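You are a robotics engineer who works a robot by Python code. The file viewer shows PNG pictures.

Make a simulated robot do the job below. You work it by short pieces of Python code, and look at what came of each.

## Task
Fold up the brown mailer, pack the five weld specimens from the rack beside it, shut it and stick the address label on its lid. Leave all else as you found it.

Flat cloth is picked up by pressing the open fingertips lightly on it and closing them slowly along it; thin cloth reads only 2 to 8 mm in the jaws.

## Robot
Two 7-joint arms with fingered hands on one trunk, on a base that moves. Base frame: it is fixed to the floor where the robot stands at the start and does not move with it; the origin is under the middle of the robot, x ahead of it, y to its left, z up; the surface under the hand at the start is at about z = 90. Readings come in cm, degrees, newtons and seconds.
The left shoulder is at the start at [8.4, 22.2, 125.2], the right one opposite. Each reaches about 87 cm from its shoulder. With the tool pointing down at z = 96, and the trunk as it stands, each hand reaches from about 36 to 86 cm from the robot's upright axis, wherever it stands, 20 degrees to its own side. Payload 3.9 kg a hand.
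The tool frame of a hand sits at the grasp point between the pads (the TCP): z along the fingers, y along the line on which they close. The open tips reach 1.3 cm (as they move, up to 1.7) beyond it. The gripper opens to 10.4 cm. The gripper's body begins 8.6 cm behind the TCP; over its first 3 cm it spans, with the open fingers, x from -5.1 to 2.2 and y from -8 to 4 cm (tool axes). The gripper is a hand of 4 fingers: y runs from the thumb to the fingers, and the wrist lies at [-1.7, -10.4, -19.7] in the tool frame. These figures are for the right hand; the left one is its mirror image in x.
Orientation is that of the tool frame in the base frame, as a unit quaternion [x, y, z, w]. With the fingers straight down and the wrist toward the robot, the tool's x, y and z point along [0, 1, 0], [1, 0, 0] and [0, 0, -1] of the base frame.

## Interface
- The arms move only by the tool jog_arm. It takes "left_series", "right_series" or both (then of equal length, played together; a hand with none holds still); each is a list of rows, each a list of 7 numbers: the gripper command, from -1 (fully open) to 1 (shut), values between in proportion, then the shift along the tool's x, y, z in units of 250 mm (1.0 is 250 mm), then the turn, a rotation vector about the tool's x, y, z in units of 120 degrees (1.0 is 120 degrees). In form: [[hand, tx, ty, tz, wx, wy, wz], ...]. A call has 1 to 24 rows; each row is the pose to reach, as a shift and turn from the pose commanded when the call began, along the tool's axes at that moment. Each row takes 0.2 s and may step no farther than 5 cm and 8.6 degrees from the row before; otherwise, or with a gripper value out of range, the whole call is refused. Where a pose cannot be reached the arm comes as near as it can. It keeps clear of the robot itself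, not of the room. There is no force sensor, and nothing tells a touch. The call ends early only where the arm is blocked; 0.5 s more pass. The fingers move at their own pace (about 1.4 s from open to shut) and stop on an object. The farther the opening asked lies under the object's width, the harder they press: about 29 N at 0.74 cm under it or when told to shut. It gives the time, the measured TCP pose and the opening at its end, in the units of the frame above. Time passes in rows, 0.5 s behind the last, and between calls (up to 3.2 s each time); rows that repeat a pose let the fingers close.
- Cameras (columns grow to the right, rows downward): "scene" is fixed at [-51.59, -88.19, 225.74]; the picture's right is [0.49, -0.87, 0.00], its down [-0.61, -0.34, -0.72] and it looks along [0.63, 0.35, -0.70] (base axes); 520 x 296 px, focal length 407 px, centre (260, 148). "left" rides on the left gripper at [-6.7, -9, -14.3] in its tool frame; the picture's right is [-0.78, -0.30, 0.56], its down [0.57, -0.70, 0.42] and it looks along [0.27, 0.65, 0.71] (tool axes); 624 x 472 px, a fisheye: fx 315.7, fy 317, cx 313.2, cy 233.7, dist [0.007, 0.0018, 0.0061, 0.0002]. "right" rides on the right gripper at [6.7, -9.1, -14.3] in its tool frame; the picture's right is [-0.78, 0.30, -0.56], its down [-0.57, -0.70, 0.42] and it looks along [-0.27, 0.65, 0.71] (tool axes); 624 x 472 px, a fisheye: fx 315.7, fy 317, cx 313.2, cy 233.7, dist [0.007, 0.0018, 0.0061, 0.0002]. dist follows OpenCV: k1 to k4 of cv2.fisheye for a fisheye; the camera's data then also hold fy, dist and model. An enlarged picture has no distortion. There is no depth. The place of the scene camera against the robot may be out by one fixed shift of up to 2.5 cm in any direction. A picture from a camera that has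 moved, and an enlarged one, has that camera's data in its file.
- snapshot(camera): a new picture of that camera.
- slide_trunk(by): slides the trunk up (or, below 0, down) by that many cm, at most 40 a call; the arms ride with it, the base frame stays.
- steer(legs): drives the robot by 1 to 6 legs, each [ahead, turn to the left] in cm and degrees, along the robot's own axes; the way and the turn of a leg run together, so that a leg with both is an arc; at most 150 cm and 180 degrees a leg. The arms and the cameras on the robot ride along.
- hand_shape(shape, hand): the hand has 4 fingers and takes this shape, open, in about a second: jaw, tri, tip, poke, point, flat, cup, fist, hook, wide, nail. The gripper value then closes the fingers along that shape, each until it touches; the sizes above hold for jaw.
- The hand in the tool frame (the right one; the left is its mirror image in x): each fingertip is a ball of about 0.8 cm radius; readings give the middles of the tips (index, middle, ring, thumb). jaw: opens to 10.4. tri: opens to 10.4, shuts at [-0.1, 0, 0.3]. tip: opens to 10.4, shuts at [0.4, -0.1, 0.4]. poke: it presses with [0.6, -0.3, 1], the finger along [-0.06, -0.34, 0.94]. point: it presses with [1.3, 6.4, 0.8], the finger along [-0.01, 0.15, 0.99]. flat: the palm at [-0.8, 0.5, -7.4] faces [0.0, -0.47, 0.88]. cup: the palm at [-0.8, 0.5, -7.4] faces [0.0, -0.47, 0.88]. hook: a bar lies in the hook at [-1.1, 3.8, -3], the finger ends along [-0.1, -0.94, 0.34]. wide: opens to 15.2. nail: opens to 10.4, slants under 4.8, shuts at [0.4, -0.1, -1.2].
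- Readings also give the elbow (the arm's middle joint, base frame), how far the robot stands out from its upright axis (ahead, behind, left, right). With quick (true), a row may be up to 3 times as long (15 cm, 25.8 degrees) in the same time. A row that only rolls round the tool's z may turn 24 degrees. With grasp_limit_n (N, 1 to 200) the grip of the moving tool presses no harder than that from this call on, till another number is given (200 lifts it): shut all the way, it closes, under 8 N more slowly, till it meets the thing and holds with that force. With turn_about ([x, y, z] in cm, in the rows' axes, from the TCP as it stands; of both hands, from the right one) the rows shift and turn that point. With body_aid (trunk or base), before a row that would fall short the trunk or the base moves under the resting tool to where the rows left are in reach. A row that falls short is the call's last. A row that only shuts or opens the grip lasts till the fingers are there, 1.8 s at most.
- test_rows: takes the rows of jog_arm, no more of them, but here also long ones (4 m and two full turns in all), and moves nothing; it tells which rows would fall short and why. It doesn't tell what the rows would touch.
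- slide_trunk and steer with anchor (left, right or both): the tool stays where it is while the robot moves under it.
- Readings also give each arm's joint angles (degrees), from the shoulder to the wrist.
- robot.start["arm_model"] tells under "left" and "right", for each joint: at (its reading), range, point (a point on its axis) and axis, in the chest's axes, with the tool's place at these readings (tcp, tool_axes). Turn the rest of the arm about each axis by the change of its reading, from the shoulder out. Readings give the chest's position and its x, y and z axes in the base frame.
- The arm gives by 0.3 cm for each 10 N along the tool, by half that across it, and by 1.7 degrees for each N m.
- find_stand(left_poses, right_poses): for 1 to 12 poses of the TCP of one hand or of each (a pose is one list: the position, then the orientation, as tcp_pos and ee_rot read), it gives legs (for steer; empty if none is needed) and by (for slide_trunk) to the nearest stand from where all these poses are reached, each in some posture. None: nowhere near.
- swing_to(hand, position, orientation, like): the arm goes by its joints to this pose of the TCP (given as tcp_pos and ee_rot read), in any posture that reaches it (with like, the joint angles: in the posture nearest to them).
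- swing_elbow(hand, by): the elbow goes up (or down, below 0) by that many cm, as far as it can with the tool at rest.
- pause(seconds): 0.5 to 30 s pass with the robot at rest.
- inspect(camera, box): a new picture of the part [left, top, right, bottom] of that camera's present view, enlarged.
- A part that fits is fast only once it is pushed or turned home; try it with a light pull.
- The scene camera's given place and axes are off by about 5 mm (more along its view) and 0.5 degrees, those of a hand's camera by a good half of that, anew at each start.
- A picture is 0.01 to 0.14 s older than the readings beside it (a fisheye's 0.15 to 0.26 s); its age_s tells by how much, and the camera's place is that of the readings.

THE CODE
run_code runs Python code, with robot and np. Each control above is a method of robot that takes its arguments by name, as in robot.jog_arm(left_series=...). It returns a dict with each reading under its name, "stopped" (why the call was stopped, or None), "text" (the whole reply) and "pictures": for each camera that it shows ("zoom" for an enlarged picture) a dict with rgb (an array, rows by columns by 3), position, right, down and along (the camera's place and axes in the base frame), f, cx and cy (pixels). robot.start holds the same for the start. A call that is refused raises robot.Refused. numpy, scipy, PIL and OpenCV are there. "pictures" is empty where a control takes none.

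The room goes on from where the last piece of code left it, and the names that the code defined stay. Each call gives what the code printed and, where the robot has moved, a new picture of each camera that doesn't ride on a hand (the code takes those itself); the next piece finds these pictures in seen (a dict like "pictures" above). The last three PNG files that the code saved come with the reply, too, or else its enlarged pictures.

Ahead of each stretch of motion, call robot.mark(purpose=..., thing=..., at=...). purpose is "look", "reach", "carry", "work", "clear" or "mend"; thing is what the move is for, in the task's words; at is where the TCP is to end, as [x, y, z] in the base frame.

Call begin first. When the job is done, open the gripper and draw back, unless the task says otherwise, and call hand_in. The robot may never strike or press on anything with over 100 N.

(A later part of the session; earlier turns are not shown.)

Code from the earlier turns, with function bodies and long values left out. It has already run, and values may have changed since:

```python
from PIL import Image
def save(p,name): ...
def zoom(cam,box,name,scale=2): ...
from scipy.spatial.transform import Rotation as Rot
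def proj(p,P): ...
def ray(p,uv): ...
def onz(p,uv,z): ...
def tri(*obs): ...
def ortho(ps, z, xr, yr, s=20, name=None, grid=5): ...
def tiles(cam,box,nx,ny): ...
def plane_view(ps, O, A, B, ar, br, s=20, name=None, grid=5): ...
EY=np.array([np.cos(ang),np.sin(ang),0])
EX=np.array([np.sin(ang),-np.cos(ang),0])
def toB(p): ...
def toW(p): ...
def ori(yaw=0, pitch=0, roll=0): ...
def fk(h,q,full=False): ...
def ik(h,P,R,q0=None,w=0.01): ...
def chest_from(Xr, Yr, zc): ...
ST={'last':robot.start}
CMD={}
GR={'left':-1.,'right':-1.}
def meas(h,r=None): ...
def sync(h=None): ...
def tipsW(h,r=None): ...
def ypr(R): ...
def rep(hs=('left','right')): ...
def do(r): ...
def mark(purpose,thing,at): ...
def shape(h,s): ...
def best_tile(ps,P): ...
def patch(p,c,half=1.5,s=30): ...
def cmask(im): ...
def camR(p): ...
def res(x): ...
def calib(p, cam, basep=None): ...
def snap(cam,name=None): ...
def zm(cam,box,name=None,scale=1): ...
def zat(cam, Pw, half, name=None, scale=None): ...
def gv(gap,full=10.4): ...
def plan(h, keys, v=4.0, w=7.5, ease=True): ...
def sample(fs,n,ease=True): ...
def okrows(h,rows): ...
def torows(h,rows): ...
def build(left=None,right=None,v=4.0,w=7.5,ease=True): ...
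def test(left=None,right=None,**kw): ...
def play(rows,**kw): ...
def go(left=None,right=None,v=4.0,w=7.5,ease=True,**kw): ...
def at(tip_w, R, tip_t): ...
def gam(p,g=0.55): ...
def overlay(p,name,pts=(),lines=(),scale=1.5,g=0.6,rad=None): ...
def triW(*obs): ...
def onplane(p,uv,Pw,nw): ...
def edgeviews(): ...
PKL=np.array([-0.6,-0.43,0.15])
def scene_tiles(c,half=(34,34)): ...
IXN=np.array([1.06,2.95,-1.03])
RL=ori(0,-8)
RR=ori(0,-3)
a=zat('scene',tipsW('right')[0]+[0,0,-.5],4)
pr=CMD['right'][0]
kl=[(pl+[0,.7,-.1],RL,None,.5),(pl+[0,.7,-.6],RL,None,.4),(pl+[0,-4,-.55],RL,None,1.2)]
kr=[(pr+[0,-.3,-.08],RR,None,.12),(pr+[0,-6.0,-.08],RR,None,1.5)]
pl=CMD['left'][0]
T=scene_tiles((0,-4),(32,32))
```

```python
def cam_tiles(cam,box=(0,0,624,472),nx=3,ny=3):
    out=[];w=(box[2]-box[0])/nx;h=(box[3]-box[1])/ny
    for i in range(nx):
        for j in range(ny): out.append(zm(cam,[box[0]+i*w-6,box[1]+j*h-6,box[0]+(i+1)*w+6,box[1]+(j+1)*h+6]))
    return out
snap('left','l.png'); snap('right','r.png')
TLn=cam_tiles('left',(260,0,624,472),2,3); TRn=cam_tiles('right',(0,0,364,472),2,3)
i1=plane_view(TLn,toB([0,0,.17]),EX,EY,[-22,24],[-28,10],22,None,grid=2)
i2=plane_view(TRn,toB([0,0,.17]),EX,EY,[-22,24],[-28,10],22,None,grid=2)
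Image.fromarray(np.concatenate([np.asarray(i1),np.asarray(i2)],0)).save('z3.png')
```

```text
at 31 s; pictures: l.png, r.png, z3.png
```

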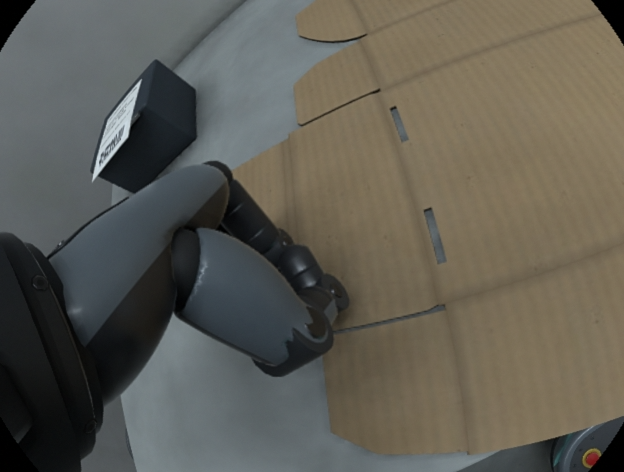

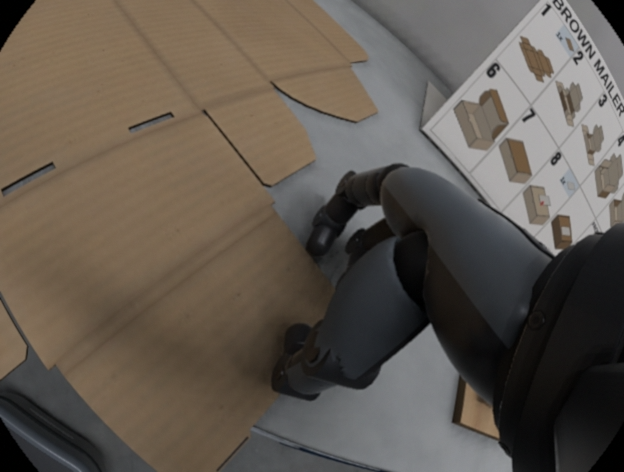

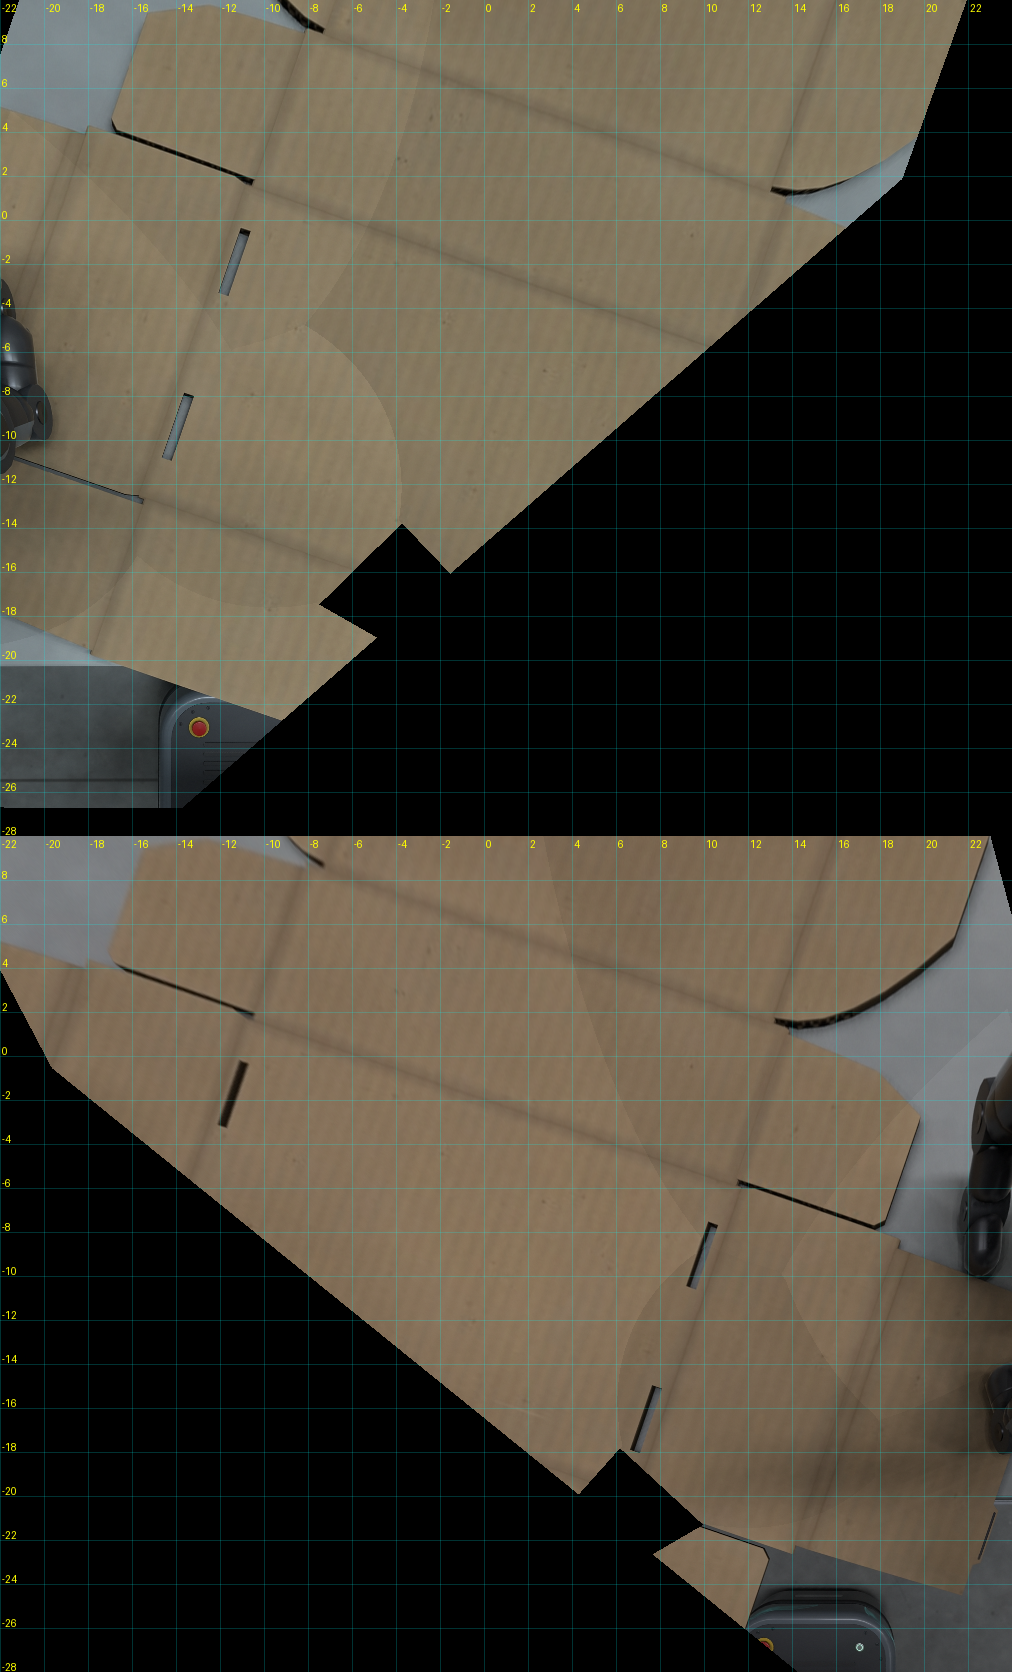

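```python
BX={'c':np.array([-2.0,-9.18,0]),'yaw':-18.6}
def bw(p,B=None):
    B=B or BX; return B['c']+Rot.from_euler('z',B['yaw'],degrees=True).apply(np.array(p,float))
def wb(p,B=None):
    B=B or BX; return Rot.from_euler('z',-B['yaw'],degrees=True).apply(np.array(p,float)-B['c'])
def bo(yaw=0,pitch=0,roll=0,B=None):
    B=B or BX; return ori(yaw+B['yaw'],pitch,roll)
MIDL=np.array([1.14,5.97,0.45])
p1=at(bw([-23.3,8.6,3.5]),bo(),MIDL); p2=at(bw([-23.3,8.3,.55]),bo(),MIDL)
mark('mend','brown mailer: far edge of the left flap',p2)
go([(CMD['left'][0]+[0,.5,2.2],RL),(p1,bo())]); shape('left','jaw')
go([(p2,bo())],v=1.2); rep(['left'])
a=zat('left',tipsW('left')[0]+[0,0,-.5],4); overlay(a,'z1.png');
a=zat('scene',CMD['left'][0],8); overlay(a,'z2.png',scale=2);
```

```text
left tcp [-22.22   0.2    1.21] ypr [-18.7   0.3   0.1] dev [0.04 0.1  0.21] 0.3 gap 10.25 jaw
   tips(tool) [[-1.14, 5.53, 0.46], [1.1, 6.01, 0.44], [3.54, 6.04, 0.09], [-0.02, -6.1, 0.08]] 
   tips(W) [[-19.37, 5.08, 0.78], [-21.34, 6.25, 0.8], [-23.64, 7.06, 1.16], [-24.16, -5.58, 1.1]] 
   q [33.0, 39.8, -23.6, 81.1, 46.2, -61.1, 3.7] elbow [-32. -44.  17.]
at 34 s; pictures: scene, z1.png, z2.png
```

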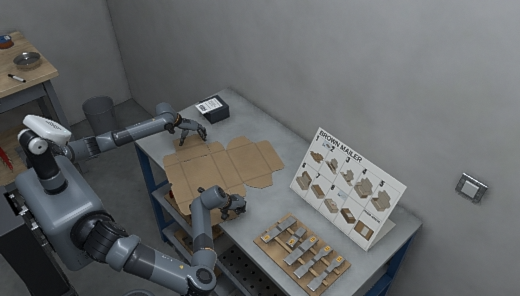

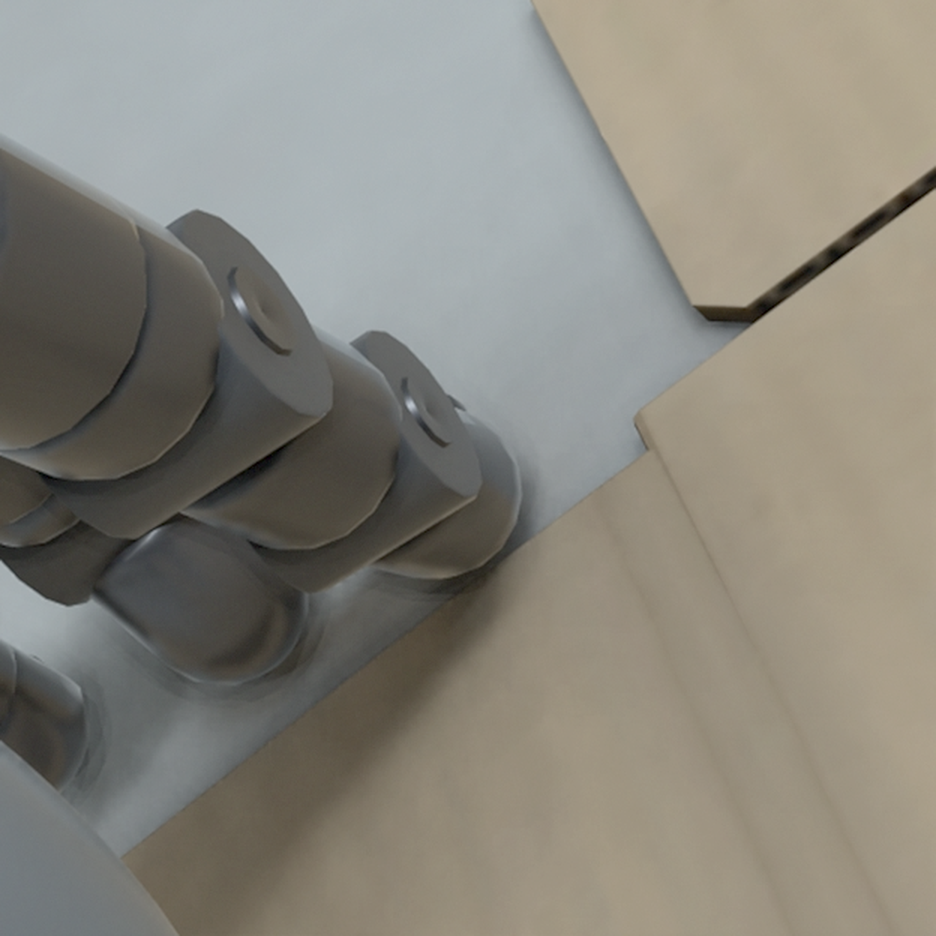

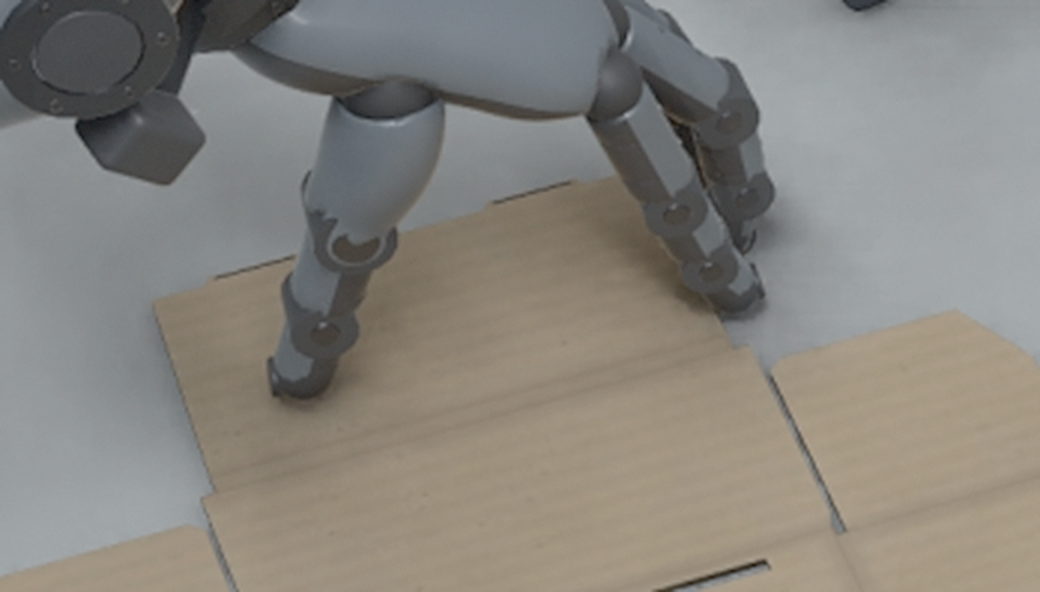

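```python
piv=np.array([22.4,-9.95,0]); p0,R0_=CMD['left']
ks=[]
for t in np.linspace(0,1,7)[1:]:
    Q=Rot.from_euler('z',18.6*t,degrees=True).as_matrix()
    ks.append((piv+Q@(p0-piv)+[0,-.55*min(1,3*t),0],Q@R0_))
mark('work','brown mailer: draw it to the bench edge',ks[-1][0])
go(ks,v=1.8); rep()
T=scene_tiles((0,-4),(32,32)); plane_view(T,toB([0,0,.17]),EX,EY,[-32,32],[-36,26],16,'z3.png');
```

```text
left tcp [-23.1  -15.1    1.17] ypr [-0.1  0.4 -0. ] dev [0.04 0.13 0.17] 0.4 gap 9.27 jaw
   tips(tool) [[-1.19, 5.78, 0.35], [1.06, 6.22, 0.41], [3.54, 6.04, 0.09], [-0.13, -5.68, 0.09]] 
   tips(W) [[-21.89, -9.32, 0.86], [-24.14, -8.87, 0.8], [-26.62, -9.05, 1.12], [-22.98, -20.78, 1.04]] 
   q [2.6, 44.8, -15.8, 118.7, 24.9, -70.4, 33.5] elbow [-36. -58.  14.]
right tcp [ 23.33 -12.43  -0.19] ypr [-0.1 -3.1  0.2] dev [-0.03 -0.08 -0.04] 0.3 gap 4.29 nail
   tips(tool) [[1.07, 2.92, -1.06], [-1.0, -0.29, -4.57], [-2.93, -0.75, -5.47], [0.06, -2.95, -1.29]] 
   tips(W) [[22.27, -9.46, 0.72], [24.35, -12.48, 4.38], [26.28, -12.89, 5.3], [23.27, -15.31, 1.26]] 
   q [33.5, 57.0, -54.9, 114.0, 28.7, -67.4, 65.4] elbow [ 50. -47.  22.]
at 45 s; pictures: scene, z3.png
```

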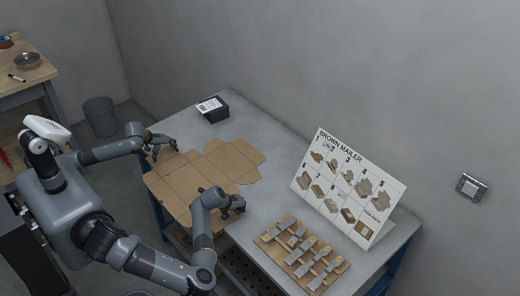

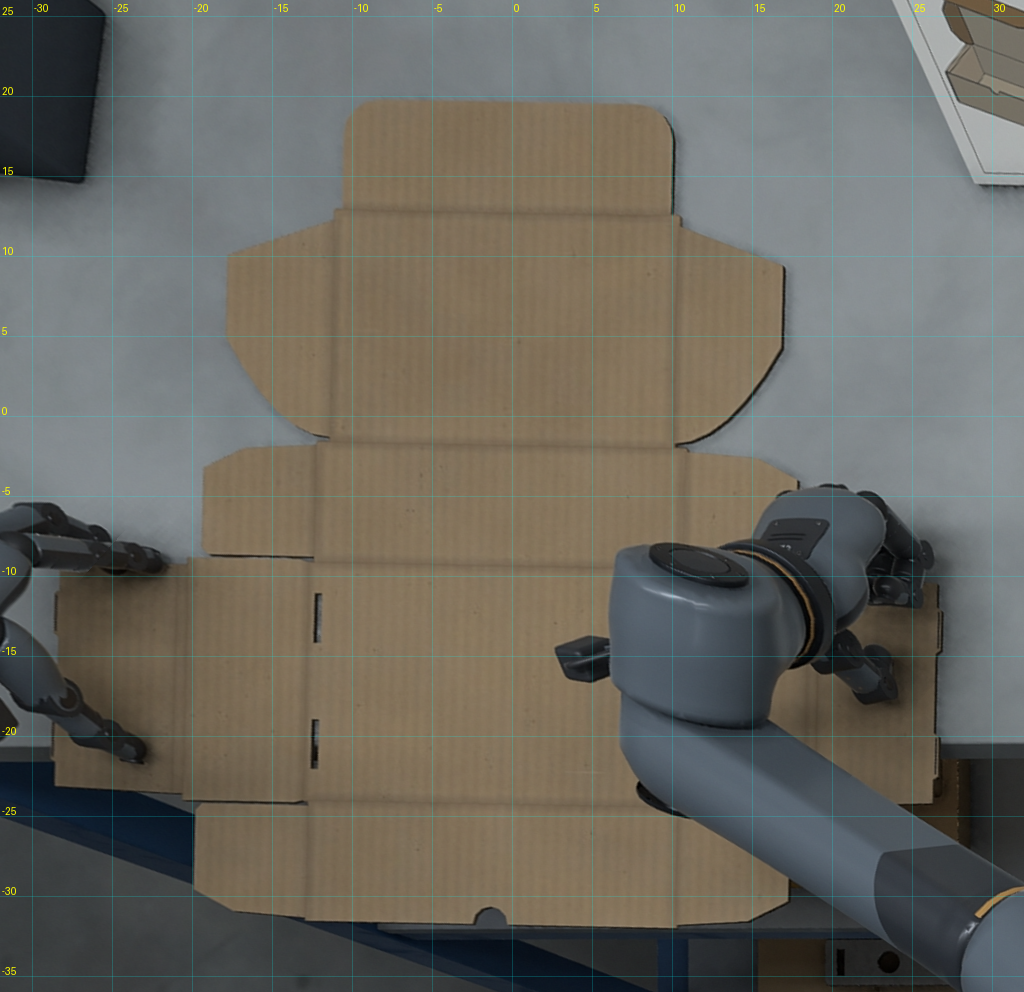

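```python
BX={'c':np.array([-1.05,-16.7,0]),'yaw':-1.0}
THN=np.array([0.03,-3.0,-1.3])
RH=bo(-85,1.6)
kl=[(CMD['left'][0]+[1,.5,2.5],ori(-8,0)),(bw([-12.5,2,3.5]),bo(-75,1.6)),(bw([-11,2,2.0]),RH),(bw([-11,2,.95]),RH,None,.8)]
R30=bo(0,30)
kr=[(CMD['right'][0]+[-.5,-.5,2.8],RR),(at(bw([8,-15.5,2.5]),bo(0,25),THN),bo(0,25)),(at(bw([5,-16.6,.8]),R30,THN),R30),(at(bw([5,-16.3,-1.2]),R30,THN),R30,None,1.5),(at(bw([5,-13.7,-1.2]),R30,THN),R30,None,1.5)]
test(kl,kr)
```

```text
14 rows: every row is in reach
left fingertips at the last pose, as now bent (base frame): [[38.5, -0.3, 90.8], [40.7, -1.0, 90.7], [43.1, -1.6, 90.9], [42.5, 10.5, 90.5]]
right fingertips at the last pose, as now bent (base frame): [[26.2, -5.6, 91.7], [21.2, -6.0, 93.1], [19.9, -7.6, 93.6], [21.0, -4.7, 88.9]]
at 47 s; pictures: scene
```

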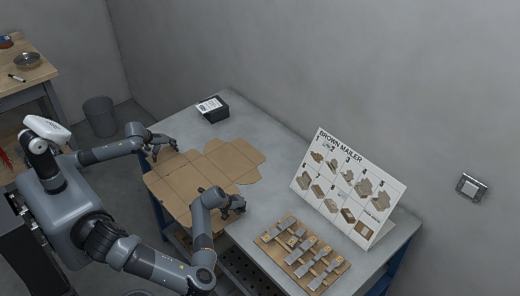

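```python
mark('reach','brown mailer: front wall',kr[-1][0])
go(kl,kr); rep()
def fw_key(th,pitch,r=6.1,x=5,off=0.95):
    t=np.radians(th); R=bo(0,pitch)
    return (at(bw([x,-7.45-r*np.cos(t)-off*np.sin(t),0.1+r*np.sin(t)-off*np.cos(t)]),R,THN),R)
ks=[fw_key(th,np.interp(th,[0,30,120],[30,28,0])) for th in range(0,50,15)]
mark('work','brown mailer: fold up the front wall',ks[-1][0])
go(None,ks,v=1.5); rep()
snap('left','l.png'); snap('right','r.png'); zat('scene',bw([0,0,3]),22,'z1.png');
```

```text
left tcp [-12.07 -14.58   1.22] ypr [-86.    1.8   0.2] dev [-0.05 -0.07  0.27] 0.3 gap 10.0 jaw
   tips(tool) [[-1.13, 5.84, 0.22], [1.02, 6.06, 0.25], [3.54, 6.04, 0.09], [0.0, -6.07, 0.15]] 
   tips(W) [[-6.16, -15.3, 1.18], [-6.09, -13.14, 1.17], [-6.29, -10.63, 1.34], [-18.12, -15.0, 0.88]] 
   q [27.8, 47.0, -25.2, 98.9, 85.7, -77.9, -53.3] elbow [-35. -46.  18.]
right tcp [  3.79 -27.17  -0.71] ypr [-1.3 29.8  0.2] dev [-0.01  0.06  0.12] 0.4 gap 4.29 nail
   tips(tool) [[1.07, 2.92, -1.06], [-1.0, -0.29, -4.57], [-2.93, -0.75, -5.47], [0.06, -2.95, -1.29]] 
   tips(W) [[2.77, -25.15, 1.66], [4.75, -29.71, 3.11], [6.67, -30.6, 3.66], [3.66, -30.37, -1.05]] 
   q [24.5, 30.2, -85.3, 114.8, -40.7, -89.8, 95.1] elbow [ 39. -49.  11.]
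left tcp [-12.08 -14.29   1.84] ypr [-85.8   2.1   1. ] dev [-0.07  0.22  0.89] 1.1 gap 9.29 jaw
   tips(tool) [[-1.13, 5.84, 0.22], [1.12, 6.13, 0.35], [3.54, 6.04, 0.09], [-0.07, -6.0, 0.19]] 
   tips(W) [[-6.17, -14.99, 1.81], [-6.04, -12.72, 1.73], [-6.32, -10.32, 2.03], [-18.05, -14.8, 1.43]] 
   q [27.9, 47.1, -24.8, 99.1, 85.8, -77.8, -53.4] elbow [-35. -47.  19.]
right tcp [  3.79 -26.07   3.78] ypr [-0.8 23.1  0.2] dev [-0.03 -0.12  0.04] 0.4 gap 4.51 nail
   tips(tool) [[1.07, 2.92, -1.06], [-1.0, -0.29, -4.57], [-2.93, -0.75, -5.47], [0.0, -3.17, -1.31]] 
   tips(W) [[2.76, -23.79, 5.91], [4.78, -28.15, 7.87], [6.7, -28.95, 8.51], [3.75, -29.5, 3.74]] 
   q [26.5, 29.7, -78.4, 122.5, -29.4, -93.3, 85.7] elbow [ 39. -48.  12.]
at 55 s; pictures: scene, l.png, r.png, z1.png
```

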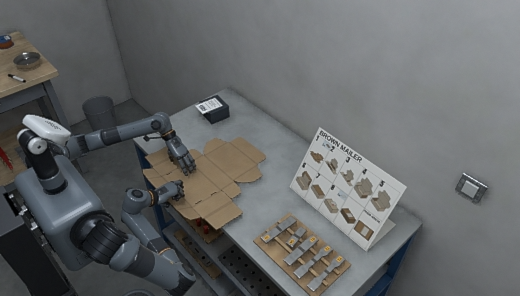

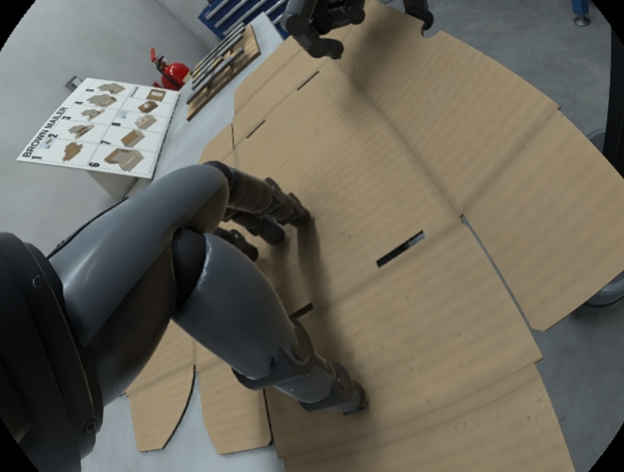

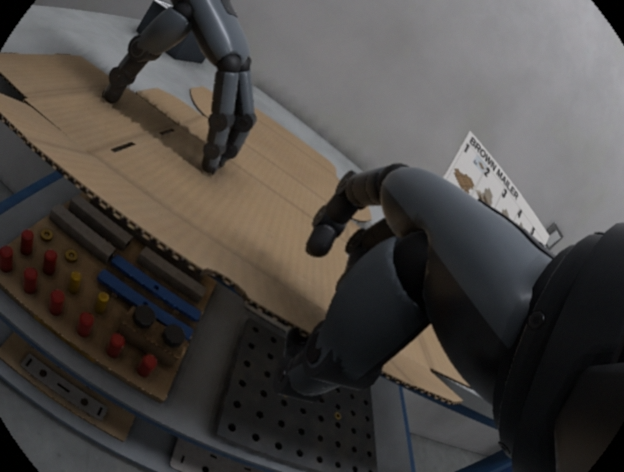

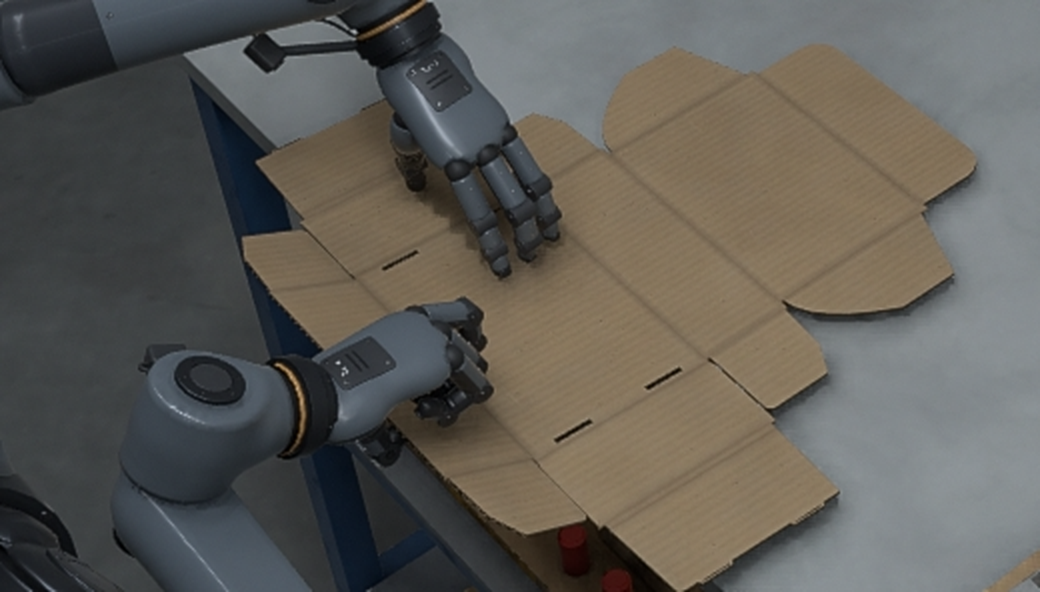

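```python
# a model of the blank, to draw over the pictures
def hinge(M,p,axis,deg):
    T=np.eye(4); Rr=Rot.from_rotvec(np.radians(deg)*np.array(axis,float)).as_matrix(); T[:3,:3]=Rr; T[:3,3]=np.array(p,float)-Rr@np.array(p,float); return M@T
HZ=0.1
def model(a=None,B=None,tilt=(0,0),dz=0,pivot=(0,0)):
    a=a or {}; B=B or BX; g=lambda k:a.get(k,0)
    M=np.eye(4); M[:3,:3]=Rot.from_euler('z',B['yaw'],degrees=True).as_matrix(); M[:3,3]=B['c']+[0,0,dz]
    M=hinge(hinge(M,[pivot[0],pivot[1],0],[1,0,0],tilt[0]),[pivot[0],pivot[1],0],[0,1,0],tilt[1])
    P={}
    def add(n,M,pts): P[n]=(M@np.array([[x,y,HZ,1] for x,y in pts+[pts[0]]]).T).T[:,:3]
    add('base',M,[(-11.85,-7.45),(11.85,-7.45),(11.85,7.45),(-11.85,7.45)])
    F=hinge(M,[0,-7.45,HZ],[-1,0,0],g('front')); add('front',F,[(-11.6,-7.45),(11.6,-7.45),(11.6,-14.9),(-11.6,-14.9)])
    K=hinge(M,[0,7.45,HZ],[1,0,0],g('back')); add('back',K,[(-11.6,7.45),(11.6,7.45),(11.6,14.95),(-11.6,14.95)])
    Ld=hinge(K,[0,14.95,HZ],[1,0,0],g('lid')); add('lid',Ld,[(-10.8,14.95),(10.8,14.95),(10.8,29.4),(-10.8,29.4)])
    Tk=hinge(Ld,[0,29.4,HZ],[1,0,0],g('tuck')); add('tuck',Tk,[(-10.3,29.4),(10.3,29.4),(10.3,34.3),(9.7,35.8),(8.2,36.4),(-8.2,36.4),(-9.7,35.8),(-10.3,34.3)])
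    for s,n in ((1,'R'),(-1,'L')):
        ax=[0,-s,0]
        for y0 in (2.42,-5.5): add('slot%s%d'%(n,y0>0),M,[(s*11.03,y0),(s*11.48,y0),(s*11.48,y0+3.08),(s*11.03,y0+3.08)])
        E=hinge(F,[s*11.6,0,HZ],ax,g('fe'+n)); add('fe'+n,E,[(s*11.6,-7.7),(s*18.2,-7.7),(s*18.55,-8.1),(s*18.55,-13.2),(s*16.1,-14.4),(s*11.6,-14.7)])
        E=hinge(K,[s*11.6,0,HZ],ax,g('be'+n)); add('be'+n,E,[(s*11.6,7.7),(s*18.2,7.7),(s*18.55,8.1),(s*18.55,13.2),(s*16.1,14.4),(s*11.6,14.7)])
        D=hinge(Ld,[s*10.8,0,HZ],ax,g('dust'+n)); add('dust'+n,D,[(s*10.8,15.2),(s*12.2,15.4),(s*14.2,16.7),(s*15.8,18.7),(s*17.35,21.3),(s*17.35,26.5),(s*10.8,28.8)])
        S=hinge(M,[s*11.85,0,HZ],ax,g('side'+n)); add('side'+n,S,[(s*11.85,-7.55),(s*19.45,-7.55),(s*19.45,7.55),(s*11.85,7.55)])
        S2=hinge(S,[s*19.45,0,HZ],ax,g('top'+n)); add('top'+n,S2,[(s*19.45,-7.2),(s*20.1,-7.2),(s*20.1,7.2),(s*19.45,7.2)])
        S3=hinge(S2,[s*20.1,0,HZ],ax,g('in'+n)); add('in'+n,S3,[(s*20.1,-7.2),(s*27.4,-6.85),(s*27.4,6.85),(s*20.1,7.2)])
    return P
def show(p,name,P,scale=1.5,g=.75,pts=()): return overlay(p,name,pts,list(P.values()),scale,g)
P=model({'front':45})
show(zat('scene',bw([0,5,3]),22),'z1.png',P,2.4); show(snap('left'),'l.png',P,1.8); show(snap('right'),'r.png',P,1.8);
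```

```text
at 60 s; pictures: z1.png, l.png, r.png
```

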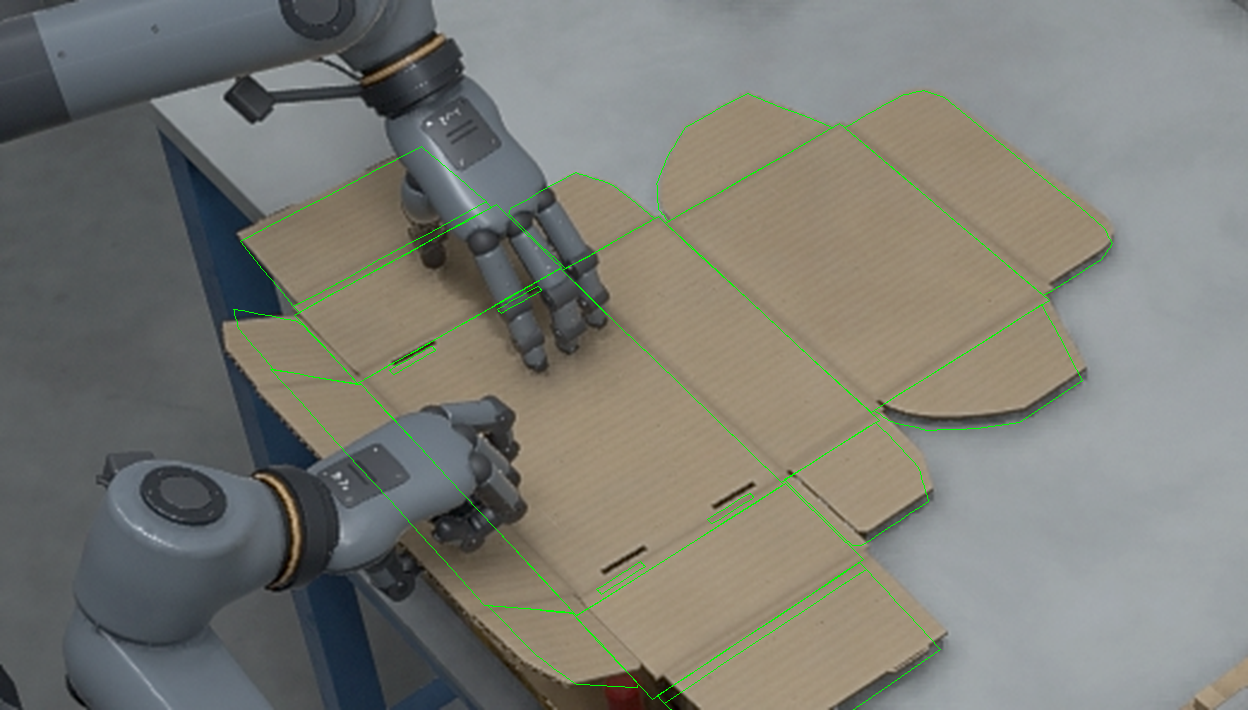

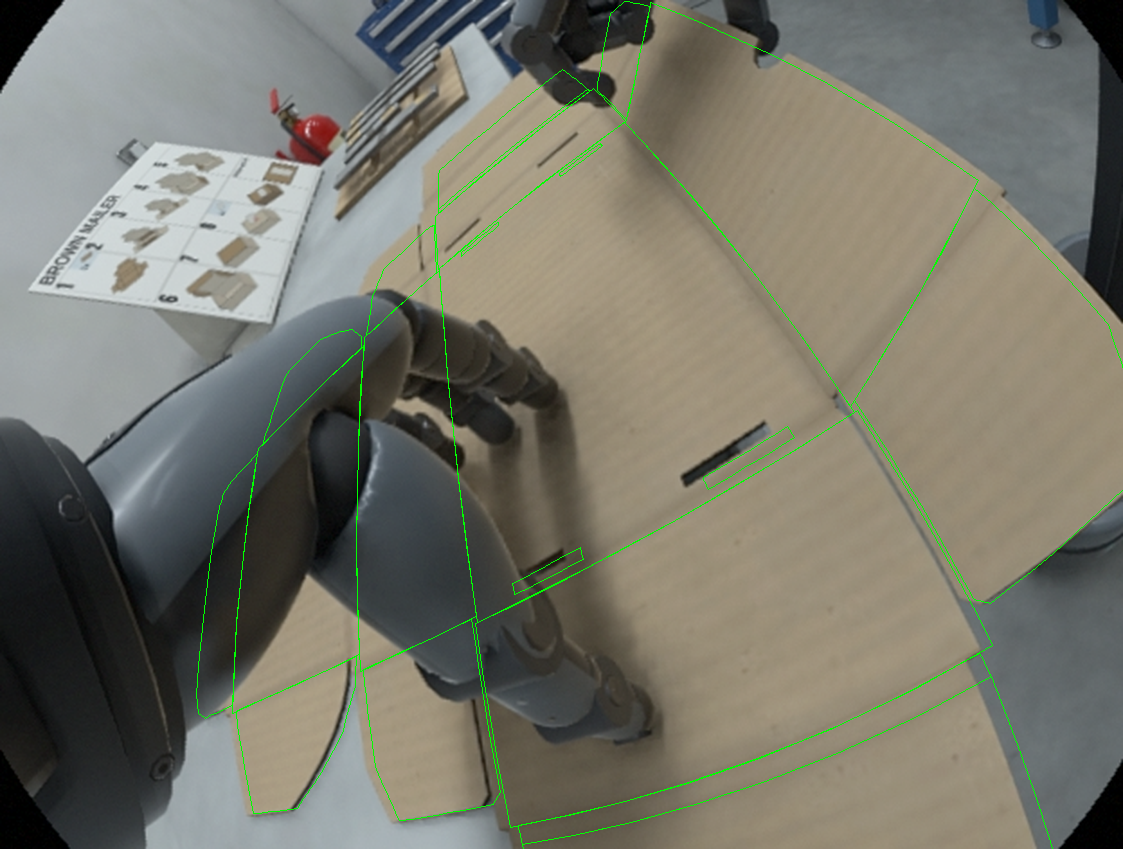

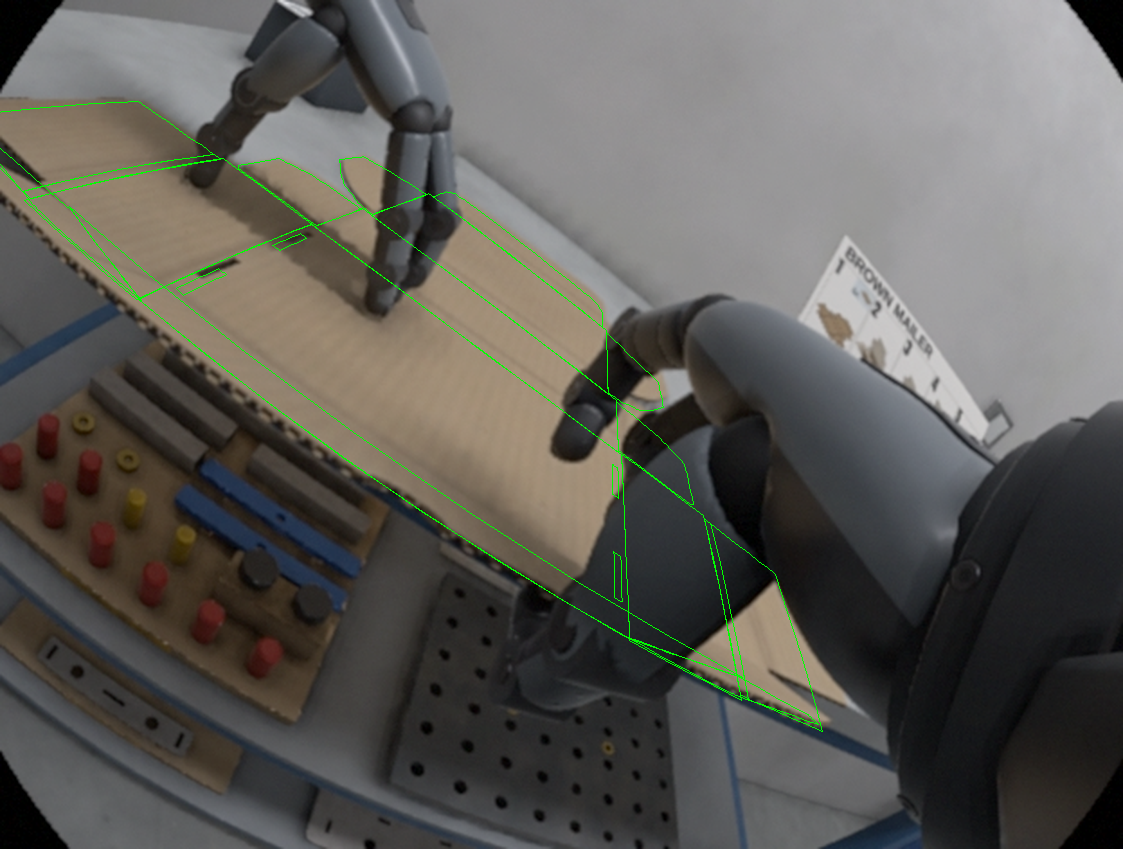

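```python
print(ST['last']['text'])
r=do(robot.pause(seconds=0.5)); rep(); print(r['chest position'],r['chest axes'])
z=[[GR['left'],0,0,0,0,0,0]]
print(robot.test_rows(left_series=z)['text'])
print('left cmd tips (base):',np.round([toB(CMD['left'][0]+CMD['left'][1]@np.array(t)) for t in r['left_fingertips']],1).tolist())
print('left meas tips (base):',np.round([toB(t) for t in tipsW('left')],1).tolist())
```

```text
clock: 53.0
left_tcp_pos: [41.37, 5.03, 91.84]
left_ee_rot: [0.992, -0.126, 0.006, 0.019]
left_finger_gap: 9.29
left_shape: jaw
left_fingertips: [[-1.13, 5.84, 0.22], [1.12, 6.13, 0.35], [3.54, 6.04, 0.09], [-0.07, -6.0, 0.19]]
left_joint angles: [27.9, 47.1, -24.8, 99.1, 85.8, -77.8, -53.4]
left_elbow: [18.17, 37.37, 108.55]
right_tcp_pos: [25.12, -6.23, 93.78]
right_ee_rot: [0.8, 0.566, 0.117, 0.163]
right_finger_gap: 4.51
right_shape: nail
right_fingertips: [[1.07, 2.92, -1.06], [-1.0, -0.29, -4.57], [-2.93, -0.75, -5.47], [0.0, -3.17, -1.31]]
right_joint angles: [26.5, 29.7, -78.4, 122.5, -29.4, -93.3, 85.7]
right_elbow: [-7.01, -32.56, 101.92]
right joints allow a turn about the tool's z of: [60.0, -320.0]
trunk travel left (down, up): [-70.0, 24.0]
robot x, y, heading: [-16.28, 5.48, -18.8]
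stands out: [60.4, 23.5, 49.3, 39.0]
chest position: [-16.64, 5.65, 124.79]
chest axes: [[0.9458, -0.3247, 0.0016], [0.3247, 0.9458, 0.0002], [-0.0016, 0.0003, 1.0]]
left tcp [-11.89 -14.25   1.77] ypr [-86.1   2.2   0.9] dev [0.13 0.26 0.82] 1.1 gap 9.16 jaw
   tips(tool) [[-1.13, 5.84, 0.22], [1.01, 6.05, 0.32], [3.54, 6.04, 0.09], [-0.03, -5.96, 0.1]] 
   tips(W) [[-5.98, -14.98, 1.76], [-5.91, -12.83, 1.7], [-6.1, -10.31, 1.97], [-17.82, -14.68, 1.44]] 
   q [27.9, 47.0, -24.9, 99.0, 85.9, -77.8, -53.6] elbow [-35. -47.  18.]
right tcp [  3.81 -26.06   3.77] ypr [-0.9 23.5  0.2] dev [-0.01 -0.11  0.03] 0.3 gap 4.35 nail
   tips(tool) [[1.07, 2.92, -1.06], [-1.0, -0.29, -4.57], [-2.93, -0.75, -5.47], [-0.01, -3.08, -1.27]] 
   tips(W) [[2.78, -23.79, 5.91], [4.8, -28.16, 7.84], [6.72, -28.97, 8.48], [3.77, -29.39, 3.71]] 
   q [26.6, 29.6, -78.4, 122.5, -29.4, -93.3, 85.7] elbow [ 39. -48.  12.]
[-16.59, 5.6, 124.79] [[0.9458, -0.3248, 0.0011], [0.3248, 0.9458, 0.0005], [-0.0012, -0.0001, 1.0]]
every row is in reach
left fingertips at the last pose, as now bent (base frame): [[38.5, -0.3, 90.8], [40.7, -1.0, 90.6], [43.1, -1.6, 90.9], [42.7, 10.8, 90.6]]
left cmd tips (base): [[38.6, -0.3, 90.9], [40.6, -1.1, 90.8], [43.0, -1.7, 91.0], [42.6, 10.8, 90.7]]
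left meas tips (base): [[38.8, -0.5, 91.8], [40.8, -1.3, 91.7], [43.2, -1.9, 92.0], [42.8, 10.6, 91.4]]
at 63 s; pictures: scene
```

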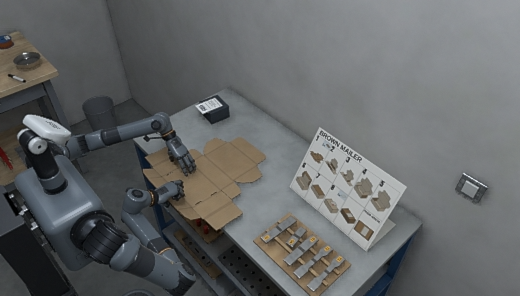

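```python
mark('work','brown mailer: hold the floor down',CMD['left'][0]+[0,0,-.6])
go([(CMD['left'][0]+[0,0,-.6],RH)],v=.3); rep()
P=model({'front':45})
show(zat('scene',bw([0,5,3]),22),'z1.png',P,2.4); show(snap('left'),'l.png',P,1.8);
```

```text
left tcp [-11.94 -14.27   1.52] ypr [-86.5   2.4   0.9] dev [0.07 0.24 1.17] 1.3 gap 9.16 jaw
   tips(tool) [[-1.13, 5.84, 0.22], [1.01, 6.05, 0.32], [3.54, 6.04, 0.09], [-0.12, -5.79, 0.09]] 
   tips(W) [[-6.04, -15.03, 1.53], [-5.96, -12.88, 1.47], [-6.13, -10.36, 1.74], [-17.71, -14.74, 1.18]] 
   q [27.8, 46.8, -24.9, 98.6, 86.0, -77.6, -54.4] elbow [-35. -46.  18.]
right tcp [  3.8  -26.06   3.73] ypr [-0.8 23.6  0.2] dev [-0.02 -0.11 -0.01] 0.4 gap 4.37 nail
   tips(tool) [[1.07, 2.92, -1.06], [-1.0, -0.29, -4.57], [-2.93, -0.75, -5.47], [-0.01, -3.14, -1.32]] 
   tips(W) [[2.76, -23.8, 5.87], [4.78, -28.17, 7.8], [6.7, -28.97, 8.44], [3.77, -29.47, 3.68]] 
   q [26.6, 29.6, -78.4, 122.3, -29.5, -93.2, 85.8] elbow [ 39. -48.  12.]
at 66 s; pictures: scene, z1.png, l.png
```

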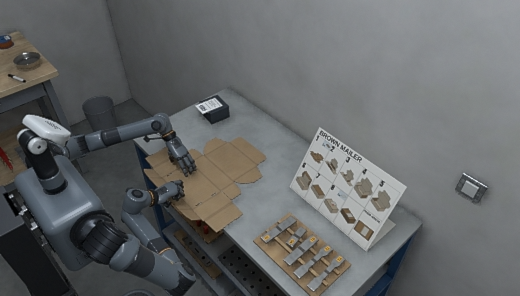

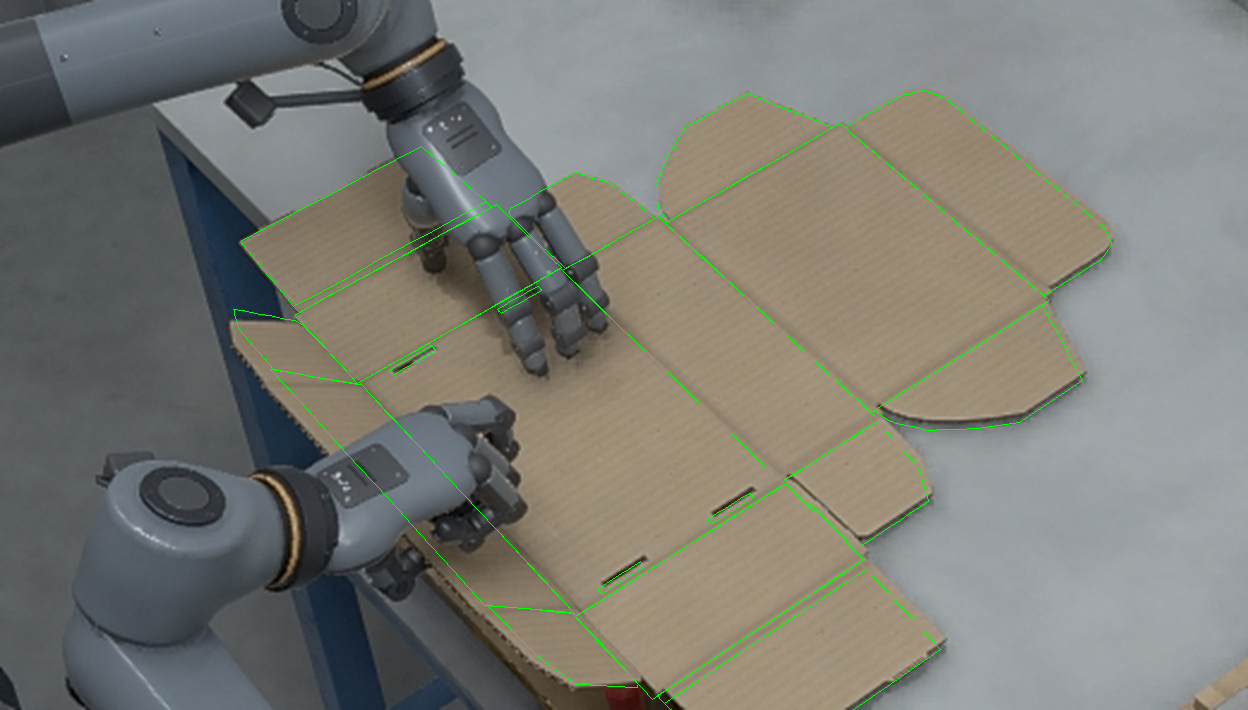

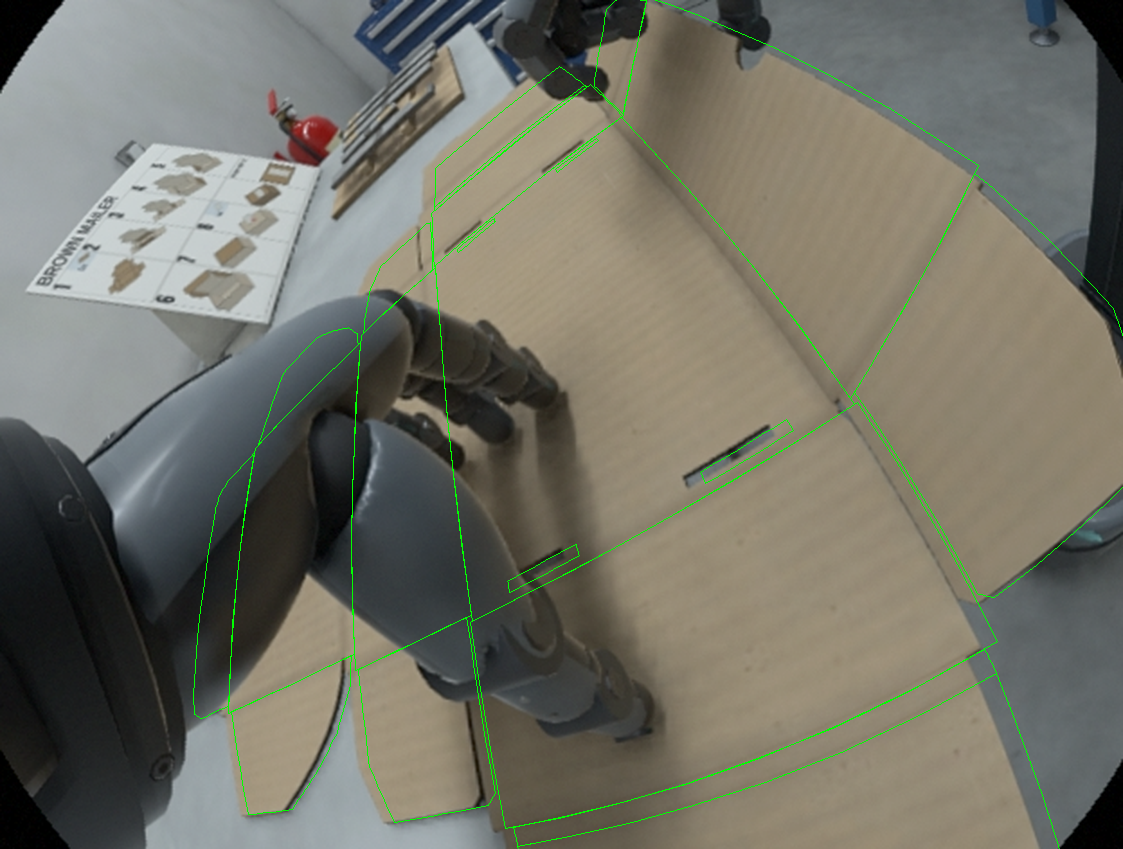

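```python
BX['c']=np.array([-1.05,-16.5,0])
ks=[fw_key(th,np.interp(th,[0,30,120],[30,28,2]),r=np.interp(th,[45,60,120],[6.1,5.6,5.0])) for th in range(52,121,17)]
mark('work','brown mailer: fold up the front wall',ks[-1][0])
go(None,ks,v=1.3); rep()
P=model({'front':120})
show(zat('scene',bw([0,5,3]),22),'z1.png',P,2.4); show(snap('left'),'l.png',P,1.8);
```

```text
left tcp [-11.84 -14.35   1.3 ] ypr [-86.    1.8   1. ] dev [0.17 0.16 0.95] 1.1 gap 9.14 jaw
   tips(tool) [[-1.13, 5.84, 0.22], [1.01, 6.05, 0.32], [3.54, 6.04, 0.09], [-0.05, -5.83, 0.12]] 
   tips(W) [[-5.93, -15.07, 1.25], [-5.87, -12.91, 1.19], [-6.06, -10.4, 1.47], [-17.65, -14.8, 0.99]] 
   q [28.0, 46.8, -25.3, 98.7, 85.4, -77.6, -53.8] elbow [-35. -47.  18.]
right tcp [  3.97 -19.51   4.18] ypr [-0.8  2.2  0.3] dev [ 0.04 -0.2   0.47] 0.4 gap 4.38 nail
   tips(tool) [[1.07, 2.92, -1.06], [-1.0, -0.29, -4.57], [-2.93, -0.75, -5.47], [-0.01, -3.14, -1.32]] 
   tips(W) [[2.94, -16.62, 5.36], [4.99, -19.99, 8.73], [6.91, -20.51, 9.6], [3.94, -22.7, 5.38]] 
   q [33.1, 23.3, -59.5, 114.9, 3.5, -94.8, 71.6] elbow [ 36. -44.  13.]
at 70 s; pictures: scene, z1.png, l.png
```

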